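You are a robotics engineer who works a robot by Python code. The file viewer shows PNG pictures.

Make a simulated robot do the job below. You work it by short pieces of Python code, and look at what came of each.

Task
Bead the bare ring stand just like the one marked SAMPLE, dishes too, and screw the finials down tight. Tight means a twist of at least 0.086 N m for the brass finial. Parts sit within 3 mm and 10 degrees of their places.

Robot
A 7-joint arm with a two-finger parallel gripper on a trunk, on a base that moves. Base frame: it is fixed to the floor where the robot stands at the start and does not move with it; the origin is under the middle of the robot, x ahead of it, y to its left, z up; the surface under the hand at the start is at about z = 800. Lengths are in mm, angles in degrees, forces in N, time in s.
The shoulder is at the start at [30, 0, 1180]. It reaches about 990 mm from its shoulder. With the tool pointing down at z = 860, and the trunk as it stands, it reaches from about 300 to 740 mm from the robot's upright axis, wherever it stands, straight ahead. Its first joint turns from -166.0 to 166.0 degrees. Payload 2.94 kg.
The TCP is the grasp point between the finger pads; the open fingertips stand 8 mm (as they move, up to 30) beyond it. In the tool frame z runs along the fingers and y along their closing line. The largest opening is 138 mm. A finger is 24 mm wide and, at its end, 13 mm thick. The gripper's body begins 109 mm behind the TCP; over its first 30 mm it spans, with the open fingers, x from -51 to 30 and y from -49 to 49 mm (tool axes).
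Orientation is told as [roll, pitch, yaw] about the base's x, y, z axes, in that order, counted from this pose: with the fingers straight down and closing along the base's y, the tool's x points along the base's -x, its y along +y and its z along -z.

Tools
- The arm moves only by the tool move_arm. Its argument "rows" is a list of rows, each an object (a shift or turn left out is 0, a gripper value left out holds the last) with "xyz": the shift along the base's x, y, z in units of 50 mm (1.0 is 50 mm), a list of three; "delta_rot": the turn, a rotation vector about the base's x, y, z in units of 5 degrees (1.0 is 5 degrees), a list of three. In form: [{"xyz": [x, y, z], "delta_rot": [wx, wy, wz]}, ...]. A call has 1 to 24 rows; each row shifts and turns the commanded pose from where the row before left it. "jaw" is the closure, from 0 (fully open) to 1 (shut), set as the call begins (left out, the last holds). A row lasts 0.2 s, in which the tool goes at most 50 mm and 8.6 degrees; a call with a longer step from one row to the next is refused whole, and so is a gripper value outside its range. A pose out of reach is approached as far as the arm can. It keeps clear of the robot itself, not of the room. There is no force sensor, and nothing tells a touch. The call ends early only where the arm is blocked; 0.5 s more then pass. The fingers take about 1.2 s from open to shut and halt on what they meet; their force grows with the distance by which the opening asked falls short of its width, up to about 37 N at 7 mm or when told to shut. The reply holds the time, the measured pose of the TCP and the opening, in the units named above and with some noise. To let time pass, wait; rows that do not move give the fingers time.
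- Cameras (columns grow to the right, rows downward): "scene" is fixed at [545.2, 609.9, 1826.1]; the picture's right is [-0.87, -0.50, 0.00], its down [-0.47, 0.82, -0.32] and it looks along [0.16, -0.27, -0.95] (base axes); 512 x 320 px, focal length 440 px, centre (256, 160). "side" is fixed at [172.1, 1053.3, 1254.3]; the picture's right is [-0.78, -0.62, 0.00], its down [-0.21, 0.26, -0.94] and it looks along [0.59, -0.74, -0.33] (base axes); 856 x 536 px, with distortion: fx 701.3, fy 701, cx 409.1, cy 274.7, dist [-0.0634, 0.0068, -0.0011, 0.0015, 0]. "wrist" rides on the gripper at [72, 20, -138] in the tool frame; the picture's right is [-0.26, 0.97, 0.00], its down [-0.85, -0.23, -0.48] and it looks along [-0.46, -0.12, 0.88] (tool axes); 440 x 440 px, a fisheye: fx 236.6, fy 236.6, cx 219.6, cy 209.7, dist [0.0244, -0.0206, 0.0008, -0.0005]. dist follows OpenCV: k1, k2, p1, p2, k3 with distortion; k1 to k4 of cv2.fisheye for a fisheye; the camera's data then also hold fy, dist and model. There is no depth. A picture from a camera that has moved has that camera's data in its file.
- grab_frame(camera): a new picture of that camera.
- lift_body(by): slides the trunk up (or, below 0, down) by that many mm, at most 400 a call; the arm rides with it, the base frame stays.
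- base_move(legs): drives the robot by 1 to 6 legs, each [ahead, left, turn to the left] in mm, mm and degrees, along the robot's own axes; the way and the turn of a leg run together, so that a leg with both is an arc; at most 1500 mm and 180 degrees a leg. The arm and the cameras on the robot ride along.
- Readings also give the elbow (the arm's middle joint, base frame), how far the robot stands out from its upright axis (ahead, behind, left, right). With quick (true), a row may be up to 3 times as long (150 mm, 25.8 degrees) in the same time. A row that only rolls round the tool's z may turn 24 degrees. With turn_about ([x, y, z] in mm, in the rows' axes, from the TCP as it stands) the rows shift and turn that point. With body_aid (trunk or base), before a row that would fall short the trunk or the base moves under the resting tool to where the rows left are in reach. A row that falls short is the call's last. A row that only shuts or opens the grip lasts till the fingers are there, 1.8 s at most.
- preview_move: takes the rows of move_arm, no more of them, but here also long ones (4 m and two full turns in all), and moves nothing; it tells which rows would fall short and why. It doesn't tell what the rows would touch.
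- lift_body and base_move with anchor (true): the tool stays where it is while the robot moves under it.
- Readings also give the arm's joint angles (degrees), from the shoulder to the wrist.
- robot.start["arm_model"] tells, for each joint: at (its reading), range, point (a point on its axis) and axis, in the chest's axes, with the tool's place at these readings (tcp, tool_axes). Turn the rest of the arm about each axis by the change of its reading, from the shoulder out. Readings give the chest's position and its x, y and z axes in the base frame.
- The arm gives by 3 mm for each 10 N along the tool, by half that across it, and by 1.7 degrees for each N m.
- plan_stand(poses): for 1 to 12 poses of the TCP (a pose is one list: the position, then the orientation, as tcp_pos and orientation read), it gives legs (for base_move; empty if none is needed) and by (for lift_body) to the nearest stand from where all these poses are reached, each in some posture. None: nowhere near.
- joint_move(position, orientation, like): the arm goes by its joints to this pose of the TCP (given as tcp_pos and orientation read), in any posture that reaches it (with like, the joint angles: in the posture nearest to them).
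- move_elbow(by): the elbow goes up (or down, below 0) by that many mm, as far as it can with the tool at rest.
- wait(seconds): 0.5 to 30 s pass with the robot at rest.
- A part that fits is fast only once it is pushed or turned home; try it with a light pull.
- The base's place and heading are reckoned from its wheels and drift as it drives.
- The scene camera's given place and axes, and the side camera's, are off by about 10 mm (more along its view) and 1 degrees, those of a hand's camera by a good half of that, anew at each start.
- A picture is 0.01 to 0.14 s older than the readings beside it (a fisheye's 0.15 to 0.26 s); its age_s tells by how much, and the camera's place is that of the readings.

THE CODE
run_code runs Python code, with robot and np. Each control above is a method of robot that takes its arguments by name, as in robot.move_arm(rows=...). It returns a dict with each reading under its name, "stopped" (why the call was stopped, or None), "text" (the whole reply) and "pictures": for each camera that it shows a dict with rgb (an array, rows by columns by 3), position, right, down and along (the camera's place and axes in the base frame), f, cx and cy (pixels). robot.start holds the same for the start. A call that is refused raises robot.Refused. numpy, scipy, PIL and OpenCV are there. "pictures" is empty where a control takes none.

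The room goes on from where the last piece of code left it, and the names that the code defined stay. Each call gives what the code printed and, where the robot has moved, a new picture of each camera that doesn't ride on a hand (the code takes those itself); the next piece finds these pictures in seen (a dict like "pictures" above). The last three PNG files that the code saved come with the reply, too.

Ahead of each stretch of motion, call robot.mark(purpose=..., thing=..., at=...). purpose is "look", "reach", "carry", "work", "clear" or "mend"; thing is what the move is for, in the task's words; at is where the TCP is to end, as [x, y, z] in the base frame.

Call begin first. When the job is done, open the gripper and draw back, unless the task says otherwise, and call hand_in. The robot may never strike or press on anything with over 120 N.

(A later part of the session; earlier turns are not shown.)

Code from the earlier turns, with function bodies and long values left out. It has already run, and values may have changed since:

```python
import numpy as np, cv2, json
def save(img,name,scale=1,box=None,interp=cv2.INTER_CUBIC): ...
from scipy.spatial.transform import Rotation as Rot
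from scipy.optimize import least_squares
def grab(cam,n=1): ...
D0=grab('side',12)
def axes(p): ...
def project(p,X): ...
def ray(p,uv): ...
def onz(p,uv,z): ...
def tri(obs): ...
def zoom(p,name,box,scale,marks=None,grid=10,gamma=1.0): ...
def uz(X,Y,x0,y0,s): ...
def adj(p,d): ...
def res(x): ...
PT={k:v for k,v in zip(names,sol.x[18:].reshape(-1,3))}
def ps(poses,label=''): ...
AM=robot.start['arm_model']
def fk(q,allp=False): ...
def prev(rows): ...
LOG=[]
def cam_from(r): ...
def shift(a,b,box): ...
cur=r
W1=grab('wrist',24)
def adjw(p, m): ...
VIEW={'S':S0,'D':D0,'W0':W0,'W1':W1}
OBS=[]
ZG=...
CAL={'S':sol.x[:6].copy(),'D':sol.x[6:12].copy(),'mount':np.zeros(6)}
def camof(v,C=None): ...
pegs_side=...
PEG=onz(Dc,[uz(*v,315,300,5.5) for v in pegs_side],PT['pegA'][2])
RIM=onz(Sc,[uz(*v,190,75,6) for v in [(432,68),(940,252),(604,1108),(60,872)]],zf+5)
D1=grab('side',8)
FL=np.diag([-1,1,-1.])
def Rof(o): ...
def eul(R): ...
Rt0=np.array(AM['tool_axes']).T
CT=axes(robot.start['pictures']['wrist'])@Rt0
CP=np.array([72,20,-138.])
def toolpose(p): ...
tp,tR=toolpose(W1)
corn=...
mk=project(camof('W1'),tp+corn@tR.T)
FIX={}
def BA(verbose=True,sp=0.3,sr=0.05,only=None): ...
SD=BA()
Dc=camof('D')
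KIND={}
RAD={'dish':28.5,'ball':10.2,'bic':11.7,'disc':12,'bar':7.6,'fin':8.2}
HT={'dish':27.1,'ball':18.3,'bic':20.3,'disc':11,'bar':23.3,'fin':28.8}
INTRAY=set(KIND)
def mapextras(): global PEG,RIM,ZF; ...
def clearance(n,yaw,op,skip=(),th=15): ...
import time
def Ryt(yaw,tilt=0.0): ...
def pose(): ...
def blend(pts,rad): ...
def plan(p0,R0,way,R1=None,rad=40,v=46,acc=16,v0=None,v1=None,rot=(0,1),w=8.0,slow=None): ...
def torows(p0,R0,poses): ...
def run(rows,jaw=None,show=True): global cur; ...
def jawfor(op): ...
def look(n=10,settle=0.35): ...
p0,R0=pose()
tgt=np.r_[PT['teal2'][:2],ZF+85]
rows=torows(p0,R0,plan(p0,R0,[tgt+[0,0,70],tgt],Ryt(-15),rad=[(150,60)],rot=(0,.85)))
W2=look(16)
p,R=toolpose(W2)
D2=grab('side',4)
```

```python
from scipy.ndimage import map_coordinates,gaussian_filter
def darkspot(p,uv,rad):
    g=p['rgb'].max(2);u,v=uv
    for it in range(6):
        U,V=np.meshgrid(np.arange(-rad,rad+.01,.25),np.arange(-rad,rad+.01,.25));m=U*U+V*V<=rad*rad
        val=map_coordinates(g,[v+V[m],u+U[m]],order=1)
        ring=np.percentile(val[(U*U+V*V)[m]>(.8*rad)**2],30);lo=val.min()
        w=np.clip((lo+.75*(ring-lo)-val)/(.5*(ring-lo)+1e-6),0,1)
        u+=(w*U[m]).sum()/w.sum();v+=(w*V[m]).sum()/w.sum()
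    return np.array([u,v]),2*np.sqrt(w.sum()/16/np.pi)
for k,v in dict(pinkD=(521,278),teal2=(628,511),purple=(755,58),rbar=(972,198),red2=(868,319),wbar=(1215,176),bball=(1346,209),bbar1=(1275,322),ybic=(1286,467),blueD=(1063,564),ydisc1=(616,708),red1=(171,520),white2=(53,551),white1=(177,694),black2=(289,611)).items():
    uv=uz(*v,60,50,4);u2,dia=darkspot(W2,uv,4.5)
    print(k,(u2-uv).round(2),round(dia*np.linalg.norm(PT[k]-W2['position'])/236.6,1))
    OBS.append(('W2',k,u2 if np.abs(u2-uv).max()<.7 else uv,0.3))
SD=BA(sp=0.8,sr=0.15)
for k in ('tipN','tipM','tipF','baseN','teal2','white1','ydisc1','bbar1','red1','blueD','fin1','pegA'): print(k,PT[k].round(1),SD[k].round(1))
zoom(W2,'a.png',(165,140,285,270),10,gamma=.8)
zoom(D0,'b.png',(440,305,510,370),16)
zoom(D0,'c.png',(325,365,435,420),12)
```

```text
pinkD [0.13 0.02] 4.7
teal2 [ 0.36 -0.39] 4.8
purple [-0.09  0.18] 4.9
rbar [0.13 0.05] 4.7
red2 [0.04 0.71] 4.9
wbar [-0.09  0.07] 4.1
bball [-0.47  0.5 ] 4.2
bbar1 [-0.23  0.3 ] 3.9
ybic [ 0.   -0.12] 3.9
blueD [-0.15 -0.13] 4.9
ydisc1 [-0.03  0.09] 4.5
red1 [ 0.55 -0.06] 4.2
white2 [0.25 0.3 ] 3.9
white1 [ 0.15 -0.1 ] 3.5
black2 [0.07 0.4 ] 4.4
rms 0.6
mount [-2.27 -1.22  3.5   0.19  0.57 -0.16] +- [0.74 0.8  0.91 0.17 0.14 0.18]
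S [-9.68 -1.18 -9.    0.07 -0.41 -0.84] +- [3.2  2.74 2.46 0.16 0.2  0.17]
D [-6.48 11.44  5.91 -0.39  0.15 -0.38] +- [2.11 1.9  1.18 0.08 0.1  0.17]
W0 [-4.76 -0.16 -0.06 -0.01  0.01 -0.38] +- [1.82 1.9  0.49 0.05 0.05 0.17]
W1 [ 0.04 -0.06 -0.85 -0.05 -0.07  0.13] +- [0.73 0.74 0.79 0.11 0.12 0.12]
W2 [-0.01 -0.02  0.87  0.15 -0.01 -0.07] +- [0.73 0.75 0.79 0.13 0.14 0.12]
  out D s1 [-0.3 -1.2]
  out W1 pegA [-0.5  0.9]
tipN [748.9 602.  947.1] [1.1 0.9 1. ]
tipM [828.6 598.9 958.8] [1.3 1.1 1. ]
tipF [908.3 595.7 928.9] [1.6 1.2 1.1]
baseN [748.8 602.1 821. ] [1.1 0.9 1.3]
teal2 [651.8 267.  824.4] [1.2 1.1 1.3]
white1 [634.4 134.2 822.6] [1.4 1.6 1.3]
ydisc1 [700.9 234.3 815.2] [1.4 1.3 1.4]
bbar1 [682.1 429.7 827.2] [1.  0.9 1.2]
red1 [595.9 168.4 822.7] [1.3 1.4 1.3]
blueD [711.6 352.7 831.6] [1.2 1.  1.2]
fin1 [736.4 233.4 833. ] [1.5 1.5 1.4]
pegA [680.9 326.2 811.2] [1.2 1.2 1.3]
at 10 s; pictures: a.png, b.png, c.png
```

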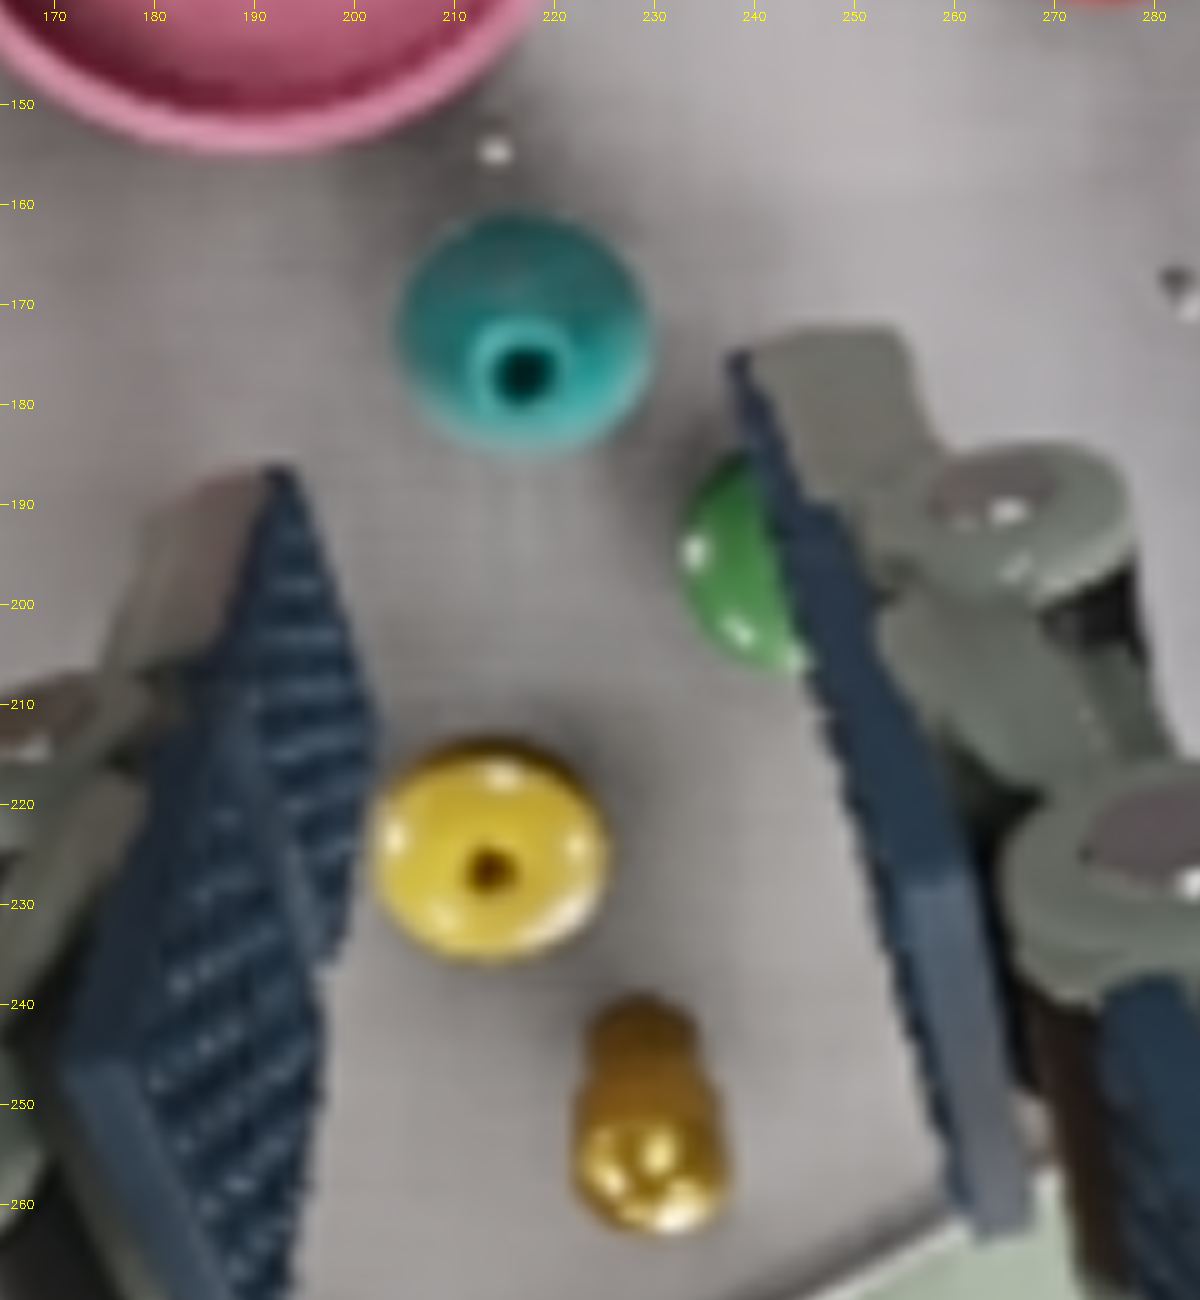

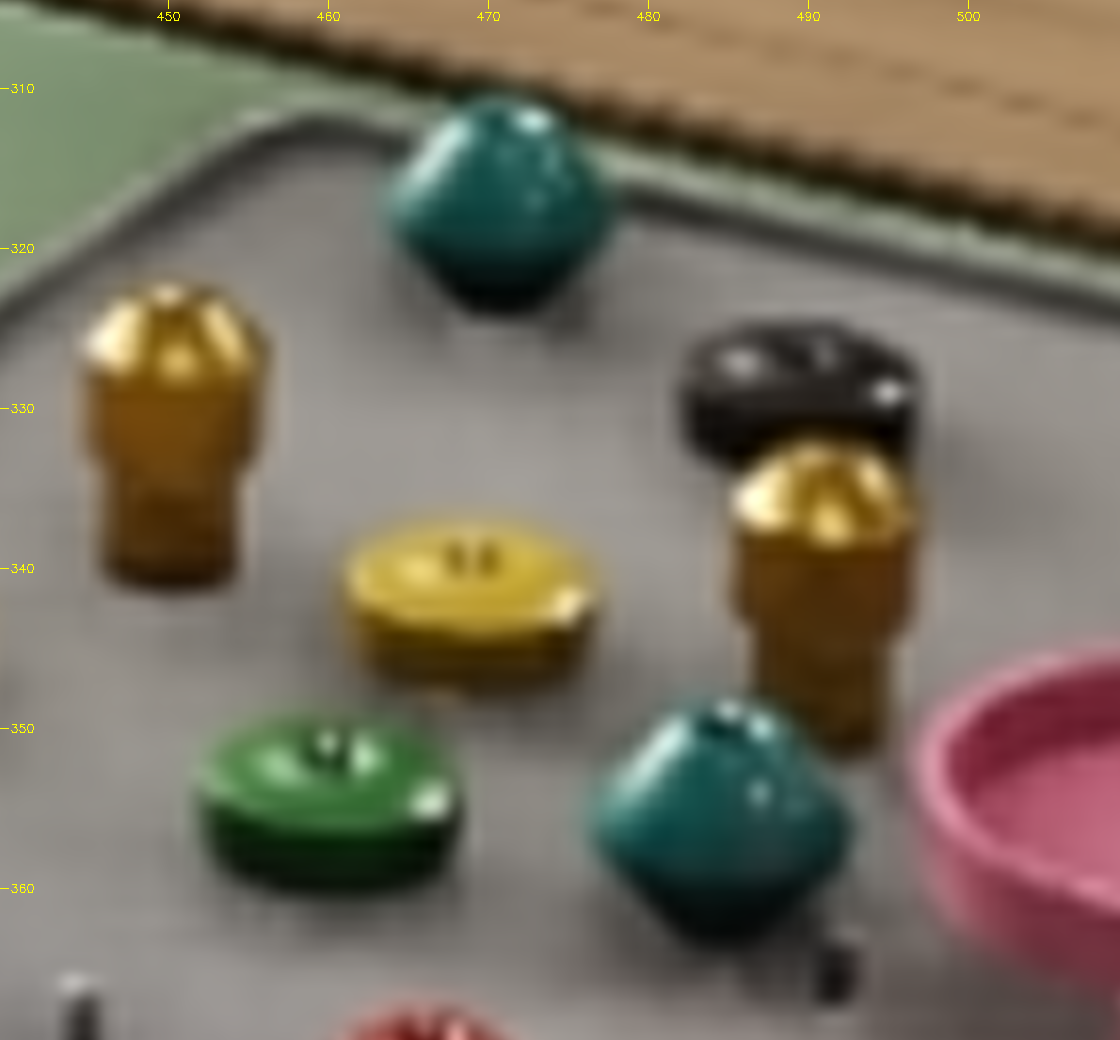

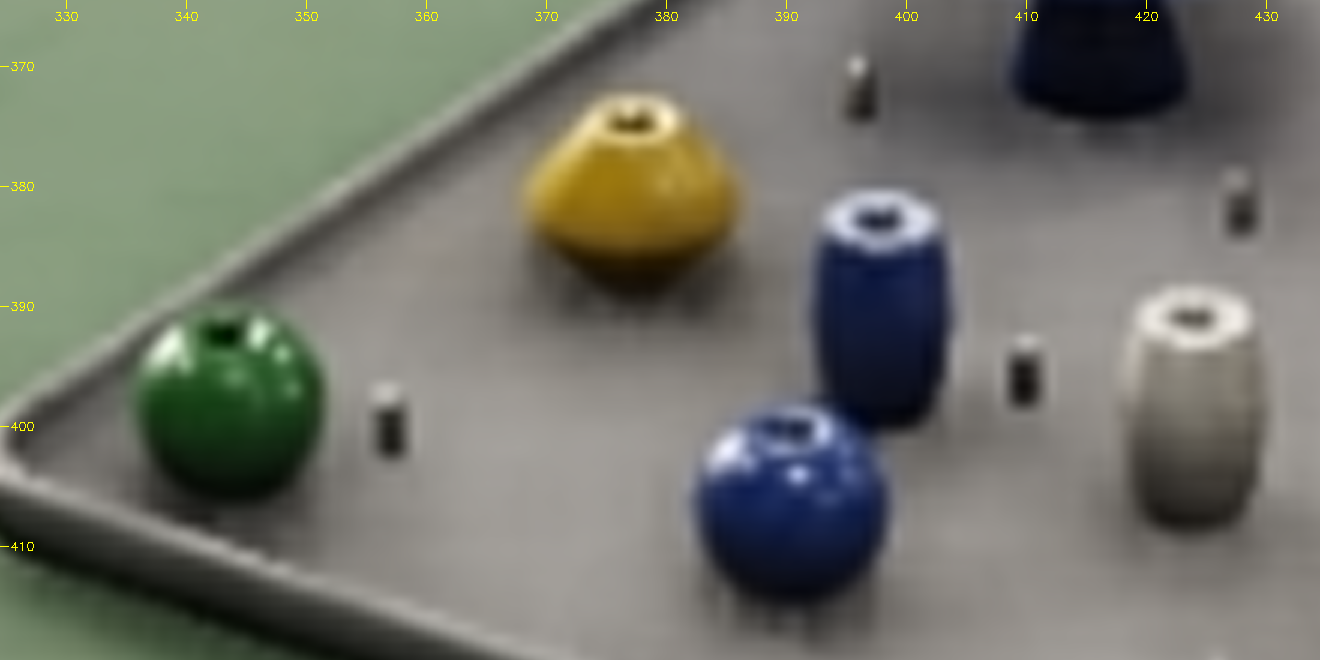

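```python
CMD=[tgt.copy(),Ryt(-15)]
def setpose(p,cp,cR):
    q=dict(p);q['read']=toolpose(p) if 'read' not in p else p['read'];q['cmd']=(np.array(cp,float),np.array(cR))
    q['position']=cp+cR@CP;q['right'],q['down'],q['along']=CT@cR.T;return q
VIEW['W1']=setpose(W1,p0,R0);VIEW['W2']=setpose(W2,*CMD)
def camof(v,C=None):
    C=CAL if C is None else C
    if v in('S','D'): return adj(VIEW[v],C[v])
    if 'cmd' not in VIEW[v]: return adj(adjw(VIEW[v],C['mount']),C.get(v,np.zeros(6)))
    tp_,tR_=toolof(v,C);return camat(tp_,tR_,VIEW[v],C['mount'])
def toolof(v,C=None):
    C=CAL if C is None else C
    d=C.get(v,np.zeros(6));cp,cR=VIEW[v]['cmd']
    return cp+d[:3],Rot.from_rotvec(np.radians(d[3:])).as_matrix()@cR
def camat(tp_,tR_,p=None,m=None):
    q=dict(W2 if p is None else p);q['position']=tp_+tR_@CP;q['right'],q['down'],q['along']=CT@tR_.T
    return adjw(q,CAL['mount'] if m is None else m)
# tool-fixed observations: (pose view, camera, tool point, name of unknown z or None, uv, sigma)
TOBS=[]
for o in [o for o in OBS if o[1].startswith('pad')]:
    c={'padLm':[-12,-69,0],'padLp':[12,-69,0],'padRp':[12,69,0],'padRm':[-12,69,0]}[o[1]]
    TOBS.append(('W1',o[0],np.array(c,float),0,o[2],0.6))
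OBS=[o for o in OBS if not o[1].startswith('pad')];FIX={}
for cam,c,uv in [('W2',[12,-16.2,0],(194,186)),('W2',[-12,-16.2,0],(202.5,211)),('W2',[12,16.2,0],(237.5,175)),('D',[-12,-16.2,0],(488.6,318.8)),('D',[12,-16.2,0],(499.6,324.8)),('D',[12,16.2,0],(481.8,330.6))]:
    TOBS.append(('W2',cam,np.array(c,float),1,np.array(uv),0.6))
CAL['tip']=np.array([8,29,28,28,28,28.]);TIP0=np.array([8,29,28,28,28,28.])
def BA(verbose=True,sp=0.5,sr=0.08,showout=True):
    vs=list(VIEW);ks=sorted({o[1] for o in OBS});blocks=['mount','tip']+vs
    x0=np.r_[np.concatenate([CAL.get(b,np.zeros(6)) for b in blocks]),np.concatenate([PT[k] for k in ks])]
    nb=len(blocks)*6;ki={k:i for i,k in enumerate(ks)}
    by={v:[o for o in OBS if o[0]==v] for v in vs}
    arr={v:(np.array([ki[o[1]] for o in by[v]],int),np.array([o[2] for o in by[v]]),np.array([o[3] for o in by[v]])) for v in vs if by[v]}
    sig=np.concatenate([{'mount':[4,4,4,.5,.5,.5],'tip':[.5,1,2,2,2,2],'S':[12,12,12,.8,.8,.8],'D':[12,12,12,.8,.8,.8],'W0':[8,8,.8,.1,.1,.7]}.get(b,[sp]*3+[sr]*3) for b in blocks])
    mu=np.zeros(nb);mu[6:12]=TIP0
    def f(x):
        C={b:x[6*i:6*i+6] for i,b in enumerate(blocks)};X=x[nb:].reshape(-1,3);r=[(x[:nb]-mu)/sig]
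        cams={v:camof(v,C) for v in vs}
        for v,(ii,uv,s) in arr.items(): r.append(((project(cams[v],X[ii])-uv)/s[:,None]).ravel())
        tl={v:toolof(v,C) for v in {o[0] for o in TOBS}}
        for v,cam,c,iz,uv,s in TOBS:
            a,R=tl[v];r.append((project(cams[cam],a+R@(c+[0,0,C['tip'][iz]]))[0]-uv)/s)
        for a in 'FMN': r.append((X[ki['tip'+a]]-X[ki['base'+a]])[:2]/0.2)
        for g in ZG:
            z=np.array([X[ki[k],2] for k in g if k in ki]); r.append((z-z.mean())/0.2)
        return np.concatenate(r)
    s=least_squares(f,x0,loss='soft_l1',f_scale=2.0,max_nfev=15)
    for i,b in enumerate(blocks): CAL[b]=s.x[6*i:6*i+6]
    for k in ks: PT[k]=s.x[nb+3*ki[k]:nb+3*ki[k]+3]
    cov=np.linalg.inv(s.jac.T@s.jac);sd=np.sqrt(np.diag(cov))
    if verbose:
        print('rms',np.sqrt(np.mean(s.fun**2)).round(2))
        for i,b in enumerate(blocks): print(b,CAL[b].round(2),'+-',sd[6*i:6*i+6].round(2))
    if showout:
        for o in OBS:
            e=project(camof(o[0]),PT[o[1]])[0]-o[2]
            if np.abs(e).max()>2.5*o[3]: print('  out',o[0],o[1],e.round(1))
        for v,cam,c,iz,uv,s_ in TOBS:
            a,R=toolof(v);e=project(camof(cam),a+R@(c+[0,0,CAL['tip'][iz]]))[0]-uv
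            if np.abs(e).max()>1.5*s_: print('  tout',v,cam,c,e.round(1))
    return {k:sd[nb+3*ki[k]:nb+3*ki[k]+3] for k in ks}
SD=BA();mapextras()
for k in ('tipN','tipM','tipF','baseN','teal2','white1','ydisc1','bbar1','red1','blueD','fin1','pegA'): print(k,PT[k].round(1),SD[k].round(1))
a,R=toolof('W2');print('teal2 in tool',(R.T@(PT['teal2']-a)).round(2),'ZF',ZF)
for y in (-20,-15,-10): print(y,np.round(clearance('teal2',y,32.4,th=14),1))
```

```text
rms 0.63
mount [-2.19 -1.25  4.36  0.21  0.59 -0.19] +- [0.38 0.49 0.59 0.13 0.1  0.11]
tip [ 7.92 29.07 28.   28.   28.   28.  ] +- [0.46 0.64 2.   2.   2.   2.  ]
S [-9.57 -1.93 -9.3   0.13 -0.38 -0.89] +- [3.23 2.75 2.24 0.16 0.2  0.13]
D [-6.55 11.83  6.14 -0.33  0.2  -0.42] +- [1.88 1.65 1.4  0.07 0.09 0.12]
W0 [-5.94  0.26 -0.12 -0.01  0.02 -0.49] +- [1.49 1.56 0.74 0.09 0.09 0.14]
W1 [-0.16  0.01 -0.56 -0.02 -0.01  0.03] +- [0.48 0.47 0.54 0.07 0.07 0.07]
W2 [ 0.21 -0.02  0.64  0.04 -0.   -0.03] +- [0.48 0.47 0.55 0.08 0.08 0.07]
  out D s1 [-0.3 -1.3]
  out W1 pegA [-0.5  0.9]
  tout W1 D [ 12. -69.   0.] [-1.   0.2]
  tout W2 W2 [-12.  -16.2   0. ] [0.8 1.6]
tipN [748.6 602.  946.2] [0.9 0.8 0.9]
tipM [828.4 598.8 957.8] [1.1 0.9 1. ]
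tipF [908.1 595.6 927.9] [1.2 1.  1.1]
baseN [748.6 602.1 819.9] [0.9 0.8 1.1]
teal2 [651.1 267.  823.2] [0.6 0.6 1. ]
white1 [633.5 134.4 821.5] [0.8 0.9 1. ]
ydisc1 [700.2 234.3 814. ] [0.8 0.7 1.1]
bbar1 [681.6 429.7 826.1] [0.7 0.6 0.9]
red1 [595.1 168.6 821.5] [0.7 0.8 1. ]
blueD [711.  352.6 830.5] [0.7 0.6 1. ]
fin1 [735.7 233.3 831.8] [1.  1.1 1.1]
pegA [680.2 326.2 810.1] [0.8 0.9 1.1]
teal2 in tool [-0.52 -2.03 69.35] ZF 802.9103360237472
-20 [ 3.9  9.8 76. ]
-15 [ 5.8  8.4 78. ]
-10 [ 4.5  7.  80.1]
at 10 s; pictures: none, as the robot has not moved
```

```python
def go(way,R1=None,jaw=None,show=True,check=False,**kw):
    poses=plan(CMD[0],CMD[1],way,R1,**kw);rows=torows(CMD[0],CMD[1],poses)
    if check:
        for i in range(0,len(rows),24):
            rr=rows[:24] if i==0 else None
            if rr:
                t=robot.preview_move(rows=rr)['text']
                if 'every row' not in t: print('PREVIEW',t);raise RuntimeError('reach')
    r=run(rows,jaw,show=False)
    CMD[0],CMD[1]=poses[-1][0].copy(),poses[-1][1].copy()
    LOG[-1]['cmd']=(CMD[0].copy(),CMD[1].copy())
    if show: report(len(rows))
    if r['stopped']: raise RuntimeError('stopped')
    return r
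def report(n=0):
    e=np.array(cur['tcp_pos'])-CMD[0];er=np.degrees(Rot.from_matrix(Rof(cur['orientation'])@CMD[1].T).as_rotvec())
    print('t %.1f rows %d cmd'%(cur['time'],n),CMD[0].round(1),'err',e.round(1),er.round(1),'w',cur['width'],'q',np.round(cur['joint angles']).astype(int),'chest',cur['chest position'])
def grip(op,show=True):
    run([{'xyz':[0,0,0]}],jawfor(op),show=False);LOG[-1]['cmd']=(CMD[0].copy(),CMD[1].copy())
    if show: report(1)
def mark(pu,th,at): robot.mark(purpose=pu,thing=th,at=[round(float(x),1) for x in at])
def shot(name=None,n=12,settle=0.35):
    p=setpose(look(n,settle),CMD[0].copy(),CMD[1].copy());p['w']=cur['width']
    a,R=p['read'];print('shot',name,'cam read err',(a-CMD[0]).round(1),np.degrees(Rot.from_matrix(R@CMD[1].T).as_rotvec()).round(2))
    if name: SHOT[name]=p
    return p
SHOT={}
g=np.r_[PT['teal2'][:2]-[0.1,0],ZF+5+28.5-0.3]
mark('reach','teal bead',g)
go([np.r_[g[:2],CMD[0][2]-20],g],rad=15,v=25,acc=8)
grip(19)
G1=shot('g_teal2');Dg=grab('side',4)
zoom(G1,'a.png',(165,140,285,260),9,gamma=.8,marks=project(camat(*CMD),PT['teal2']))
zoom(Dg,'b.png',(440,290,540,390),9,gamma=.8)
```

```text
t 11.8 rows 5 cmd [651.  267.  836.1] err [ 0.3 -0.6 -1.8] [-0.  -0.1  0.1] w 32.6 q [ 16  51 -11  96  16  34 -22] chest [151.9, 486.6, 1180.0]
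t 12.9 rows 1 cmd [651.  267.  836.1] err [ 0.  -0.2 -1.7] [-0.  -0.1  0.1] w 24.0 q [ 16  51 -11  97  16  34 -22] chest [151.8, 486.7, 1180.0]
shot g_teal2 cam read err [ 0.2 -0.2  0.7] [ 0.03 -0.01  0.1 ]
at 13 s; pictures: scene, side, a.png, b.png
```

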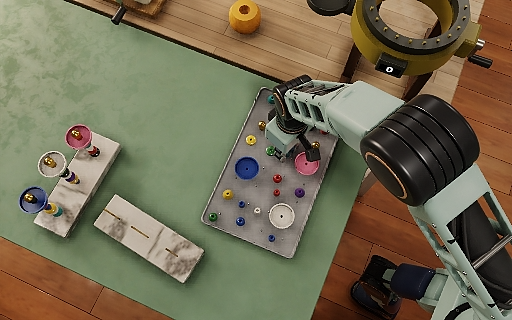

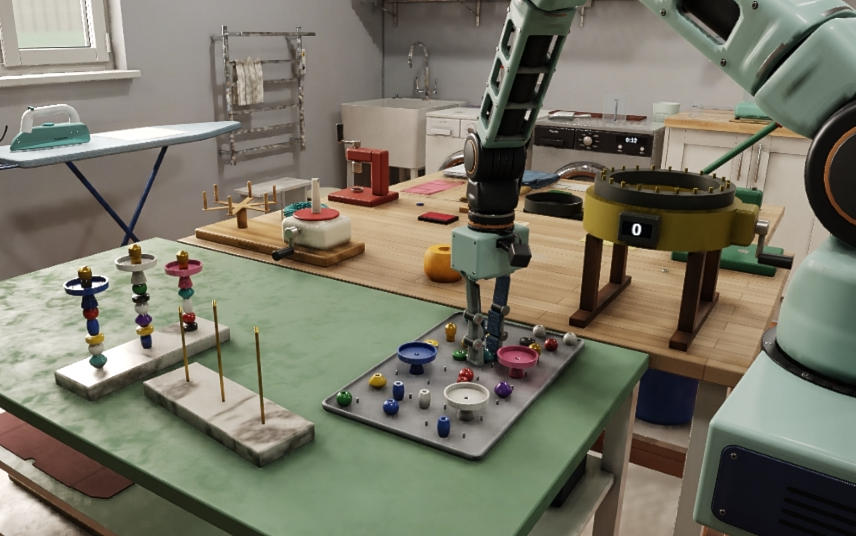

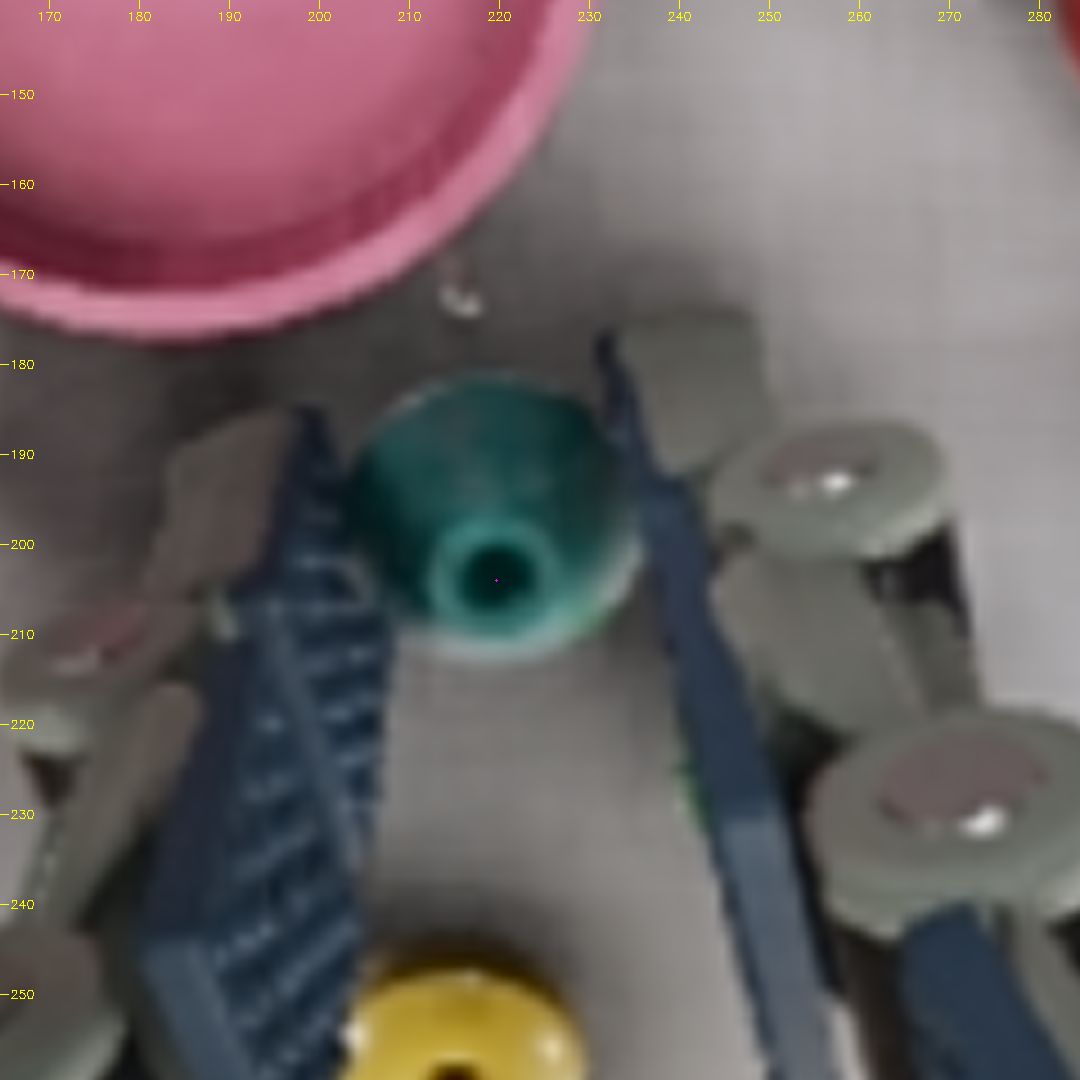

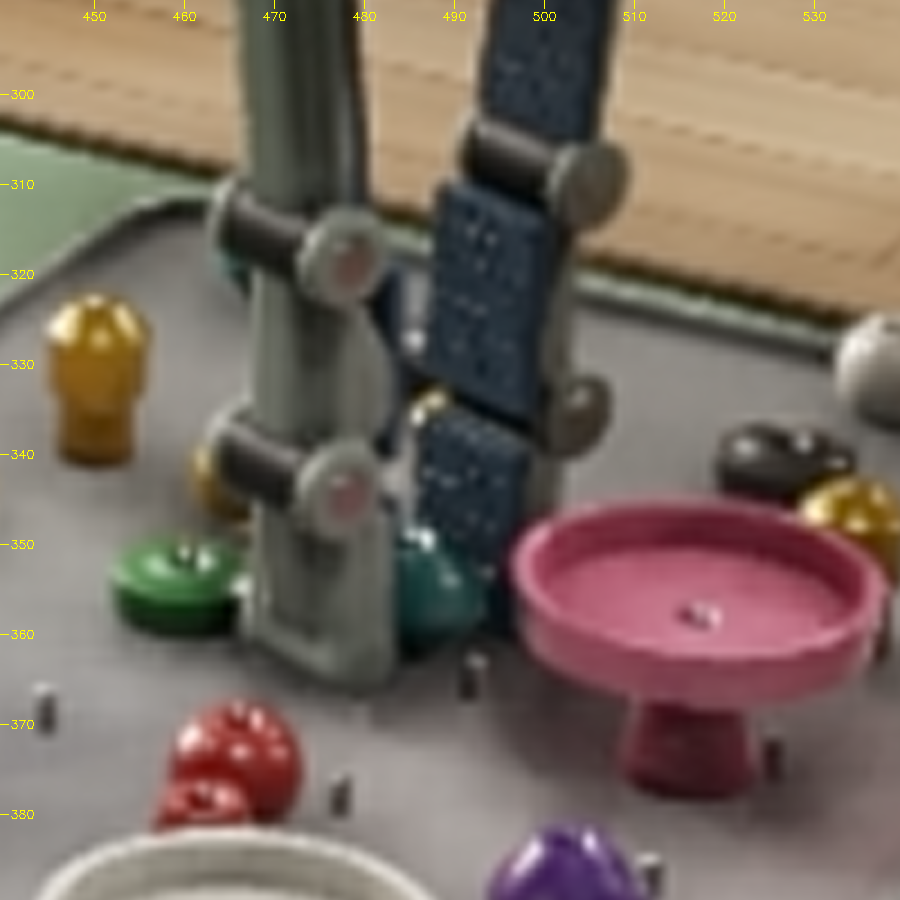

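```python
def tipz(w): return float(np.interp(w,[0,12,24,33,48,58,68,138],[26,27.4,28.5,29.1,29.6,29.4,28.8,8]))
def handmask(w,extra=None):
    cam=camat(np.zeros(3),np.eye(3));m=np.zeros((440,440),np.uint8);t=tipz(w)
    def box(xs,ys,zs):
        P=np.array([[x,y,z] for x in xs for y in ys for z in zs],float);cv2.fillConvexPoly(m,cv2.convexHull(np.round(project(cam,P)).astype(np.int32)),1)
    for s in(-1,1):
        box((-12.5,12.5),(s*w/2,s*(w/2+15)),(t-35,t));box((-12.5,12.5),(s*w/2,s*(w/2+18)),(t-80,t-35))
        box((-17,17),(s*(w/2+4),s*(w/2+23)),(t-46,t-26));box((-17,17),(s*(w/2+4),s*(w/2+24)),(t-88,t-66))
        box((-13,13),(s*(w/2+2),s*(w/2+24),s*24,s*46),(-105,t-75))
    m[332:]=1
    return cv2.dilate(m,np.ones((5,5),np.uint8))
def addview(name,p,maxd=1.6,skip=()):
    VIEW[name]=p;CAL.setdefault(name,np.zeros(6));cam=camof(name);m=handmask(p['w']);n=0;es=[]
    global OBS
    OBS=[o for o in OBS if o[0]!=name]
    for k in INTRAY:
        if KIND[k]=='fin' or k in skip: continue
        uv=project(cam,PT[k])[0];d=PT[k]-cam['position'];dist=np.linalg.norm(d)
        if not(8<uv[0]<431 and 8<uv[1]<330) or np.hypot(uv[0]-220,uv[1]-210)>235 or m[int(uv[1]),int(uv[0])]: continue
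        if -d[2]/dist<0.72: continue
        u2,dia=darkspot(p,uv,max(2.5,4.0*236.6/dist))
        if np.linalg.norm(u2-uv)<maxd and 3<dia*dist/236.6<6: OBS.append((name,k,u2,0.35));n+=1;es.append(u2-uv)
    print(name,'holes',n,'mean err',np.mean(es,0).round(2) if es else None,'sd',np.std(es,0).round(2) if es else None)
INTRAY.discard('teal2')
addview('g_teal2',G1)
HOLD={'name':'teal2','top':CMD[1].T@(PT['teal2']-CMD[0])}
print(HOLD)
hov=np.r_[PT['tipN'][:2],PT['tipN'][2]+24+HOLD['top'][2]+HT['bic']]
mark('carry','teal bead',hov)
go([CMD[0]+[0,0,100],hov+[0,0,14],hov],rad=[(60,70),(70,14)],slow=[(0,10,8)],check=True)
H1=shot('h_teal2',16);Dh=grab('side',6)
cam=camat(*CMD)
zoom(H1,'a.png',(150,100,300,280),7,gamma=.8,marks=project(cam,np.array([PT[k] for k in ('tipN','baseN','tipM','baseM','tipF','baseF','c1','c2','c3','c4')])))
zoom(Dh,'b.png',(215,255,295,345),12,gamma=.8,marks=project(camof('D'),[PT['tipN'],CMD[0]+CMD[1]@(HOLD['top']+[0,0,20.3])]))
zoom(H1,'c.png',(0,0,440,440),2.6,grid=20)
```

```text
g_teal2 holes 9 mean err [ 0.25 -0.69] sd [0.36 0.38]
{'name': 'teal2', 'top': array([-0.09659258,  0.0258819 , 12.9       ])}
t 15.9 rows 13 cmd [ 748.6  602.  1003.4] err [ 1.5 -0.  -0.2] [-0.1 -0.1  0.1] w 24.0 q [-21  42 -14  80  10  59  20] chest [151.9, 486.6, 1179.6]
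shot h_teal2 cam read err [2.4 2.3 0.3] [-0.17 -0.04  0.05]
at 16 s; pictures: scene, side, a.png, b.png, c.png
```

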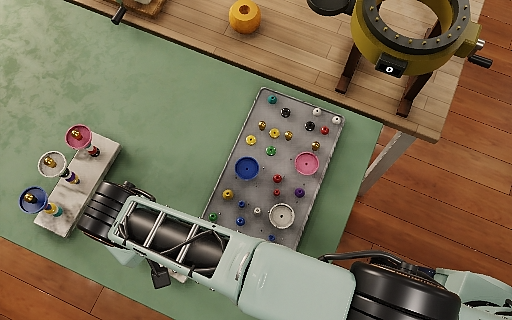

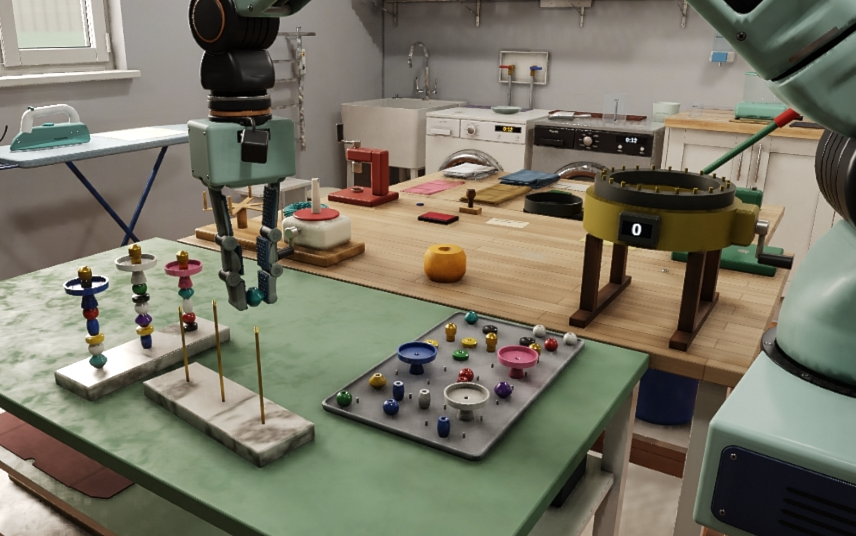

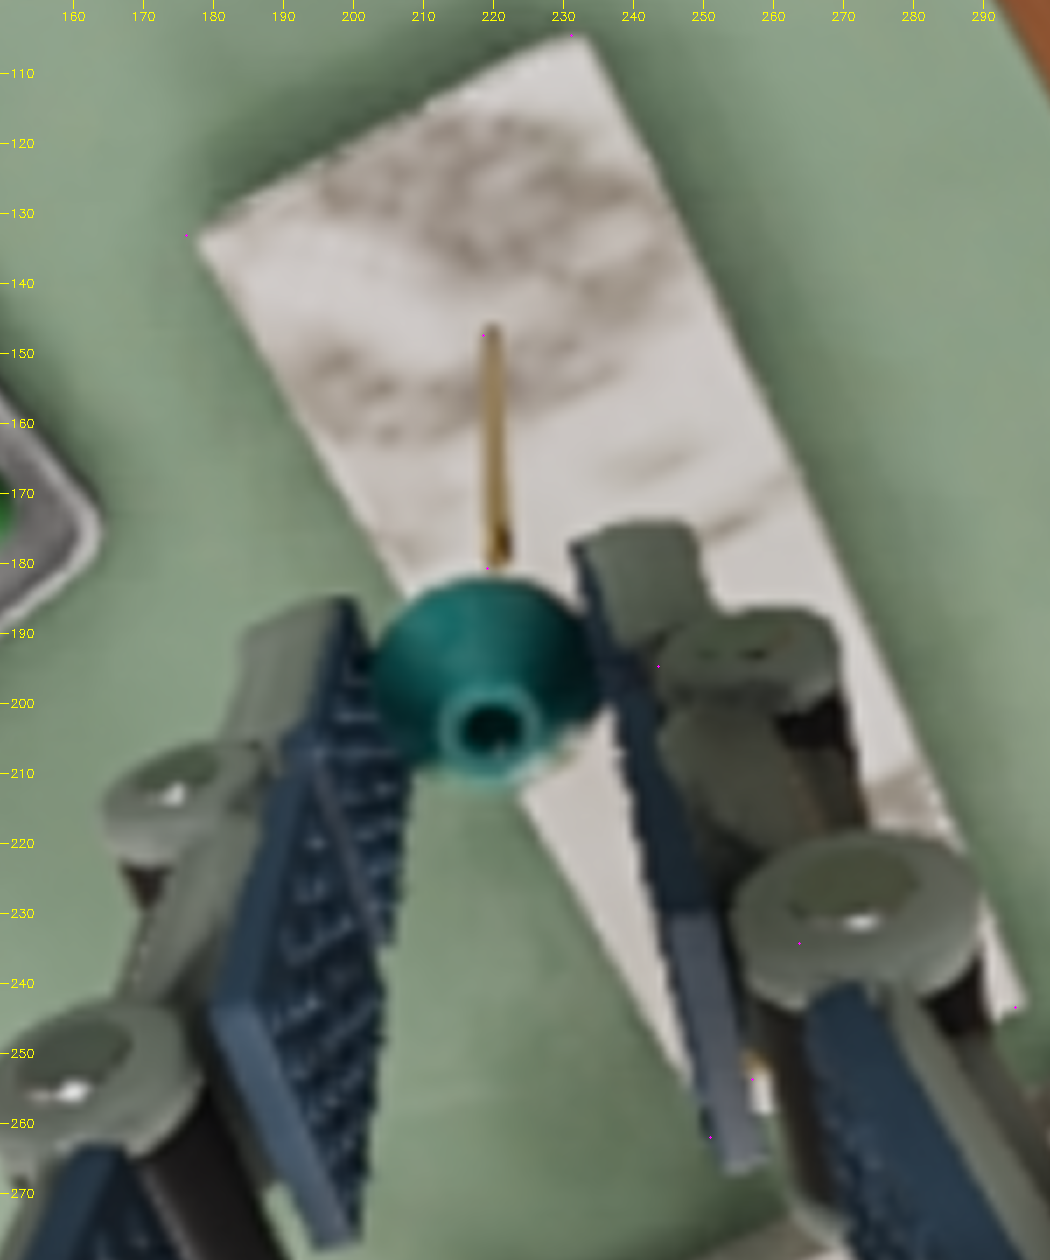

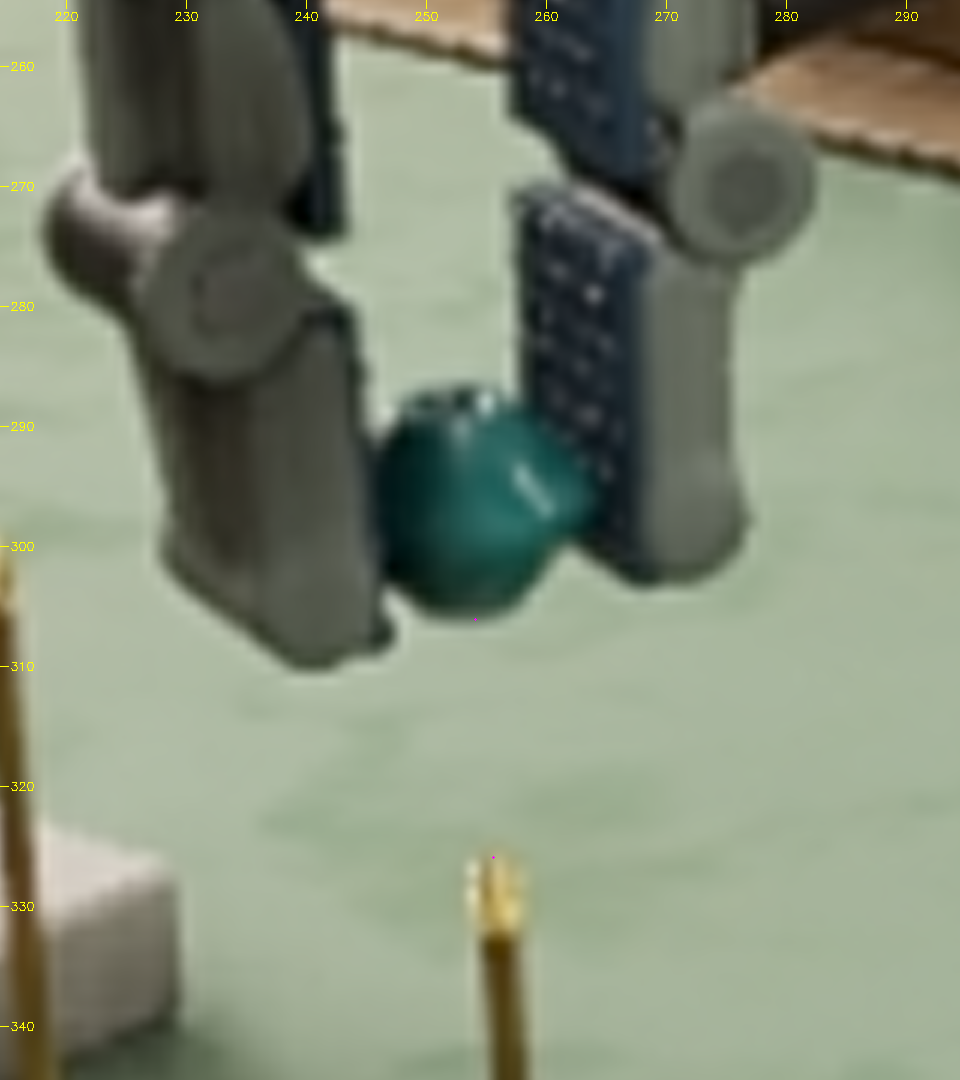

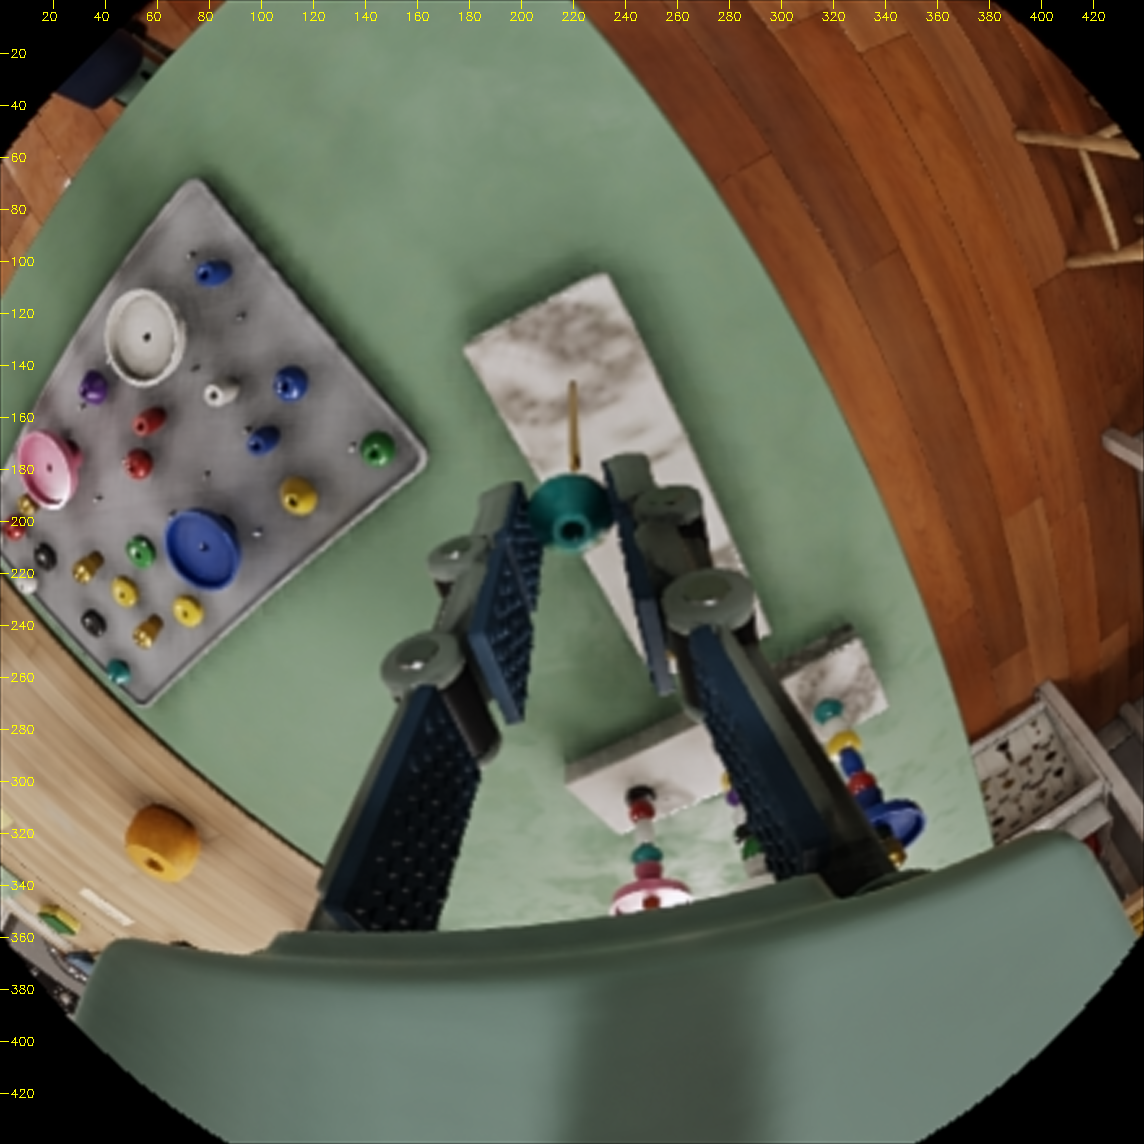

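```python
def rodline(p,cam,base,z0,z1,hw=4.5,mask=None,n=24):
    """lateral pixel offsets of the rod's centre from its predicted line"""
    zs=np.linspace(z0,z1,n);P=np.c_[np.tile(base[:2],(n,1)),zs];uv=project(cam,P)
    t=uv[-1]-uv[0];t/=np.linalg.norm(t);nr=np.array([-t[1],t[0]]);s=np.arange(-hw,hw+.01,.1);out=[]
    for z,c in zip(zs,uv):
        if mask is not None and (mask[int(round(c[1])),int(round(c[0]))]): continue
        pts=c+s[:,None]*nr
        b=map_coordinates(p['rgb'][:,:,2],[pts[:,1],pts[:,0]],order=3,mode='nearest')
        bg=np.interp(s,[s[3],s[-4]],[b[:7].mean(),b[-7:].mean()]);d=bg-b
        if d.max()<25 or abs(b[:7].mean()-b[-7:].mean())>.5*d.max(): continue
        i=d.argmax();h=d.max()/2;l=i;r=i
        while l>0 and d[l]>h:l-=1
        while r<len(s)-1 and d[r]>h:r+=1
        sl=np.interp(h,[d[l],d[l+1]],[s[l],s[l+1]]);sr=np.interp(h,[d[r],d[r-1]],[s[r],s[r-1]])
        out.append((z,(sl+sr)/2,(sr-sl)*np.linalg.norm(np.r_[base[:2],z]-cam['position'])/cam['f'],*(c+nr*(sl+sr)/2)))
    return np.array(out),nr
L,nr=rodline(H1,cam,PT['baseN'],828,935);print(nr);print(L.round(2)[::2])
for a in 'NMF':
    L2,nr=rodline(D0,camof('D'),PT['base'+a],824,PT['tip'+a][2]-9,n=40);c=np.polyfit(L2[:,0]-PT['tip'+a][2],L2[:,1],1);print(a,nr.round(2),len(L2),c.round(3),np.median(L2[:,2]).round(2))
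zoom(H1,'a.png',(198,136,242,216),14,gamma=.8)
zoom(D0,'b.png',(170,295,266,340),14)
print(darkspot(H1,(219.6,203.6),5),darkspot(G1,(219.6,203.6),5))
```

```text
[-0.99982984  0.01844722]
[[860.57  -1.     4.51 219.73 155.08]
 [869.87  -1.06   4.23 219.82 157.13]
 [879.17  -1.2    3.57 220.01 159.32]
 [888.48  -1.32   3.25 220.16 161.66]
 [897.78  -1.26   3.25 220.15 164.17]
 [907.09  -1.24   3.24 220.18 166.86]
 [916.39  -1.37   3.23 220.36 169.76]
 [925.7   -1.42   3.23 220.47 172.88]
 [935.    -1.83   2.8  220.95 176.25]]
N [ 1.   -0.08] 40 [0.001 0.019] 3.6
M [ 1.  -0.1] 35 [ 0.001 -0.127] 3.77
F [ 0.99 -0.11] 24 [ 0.003 -0.054] 3.92
(array([219.71465235, 203.58370941]), np.float32(6.669143)) (array([219.71342106, 203.61732318]), np.float32(6.6822624))
at 16 s; pictures: a.png, b.png
```

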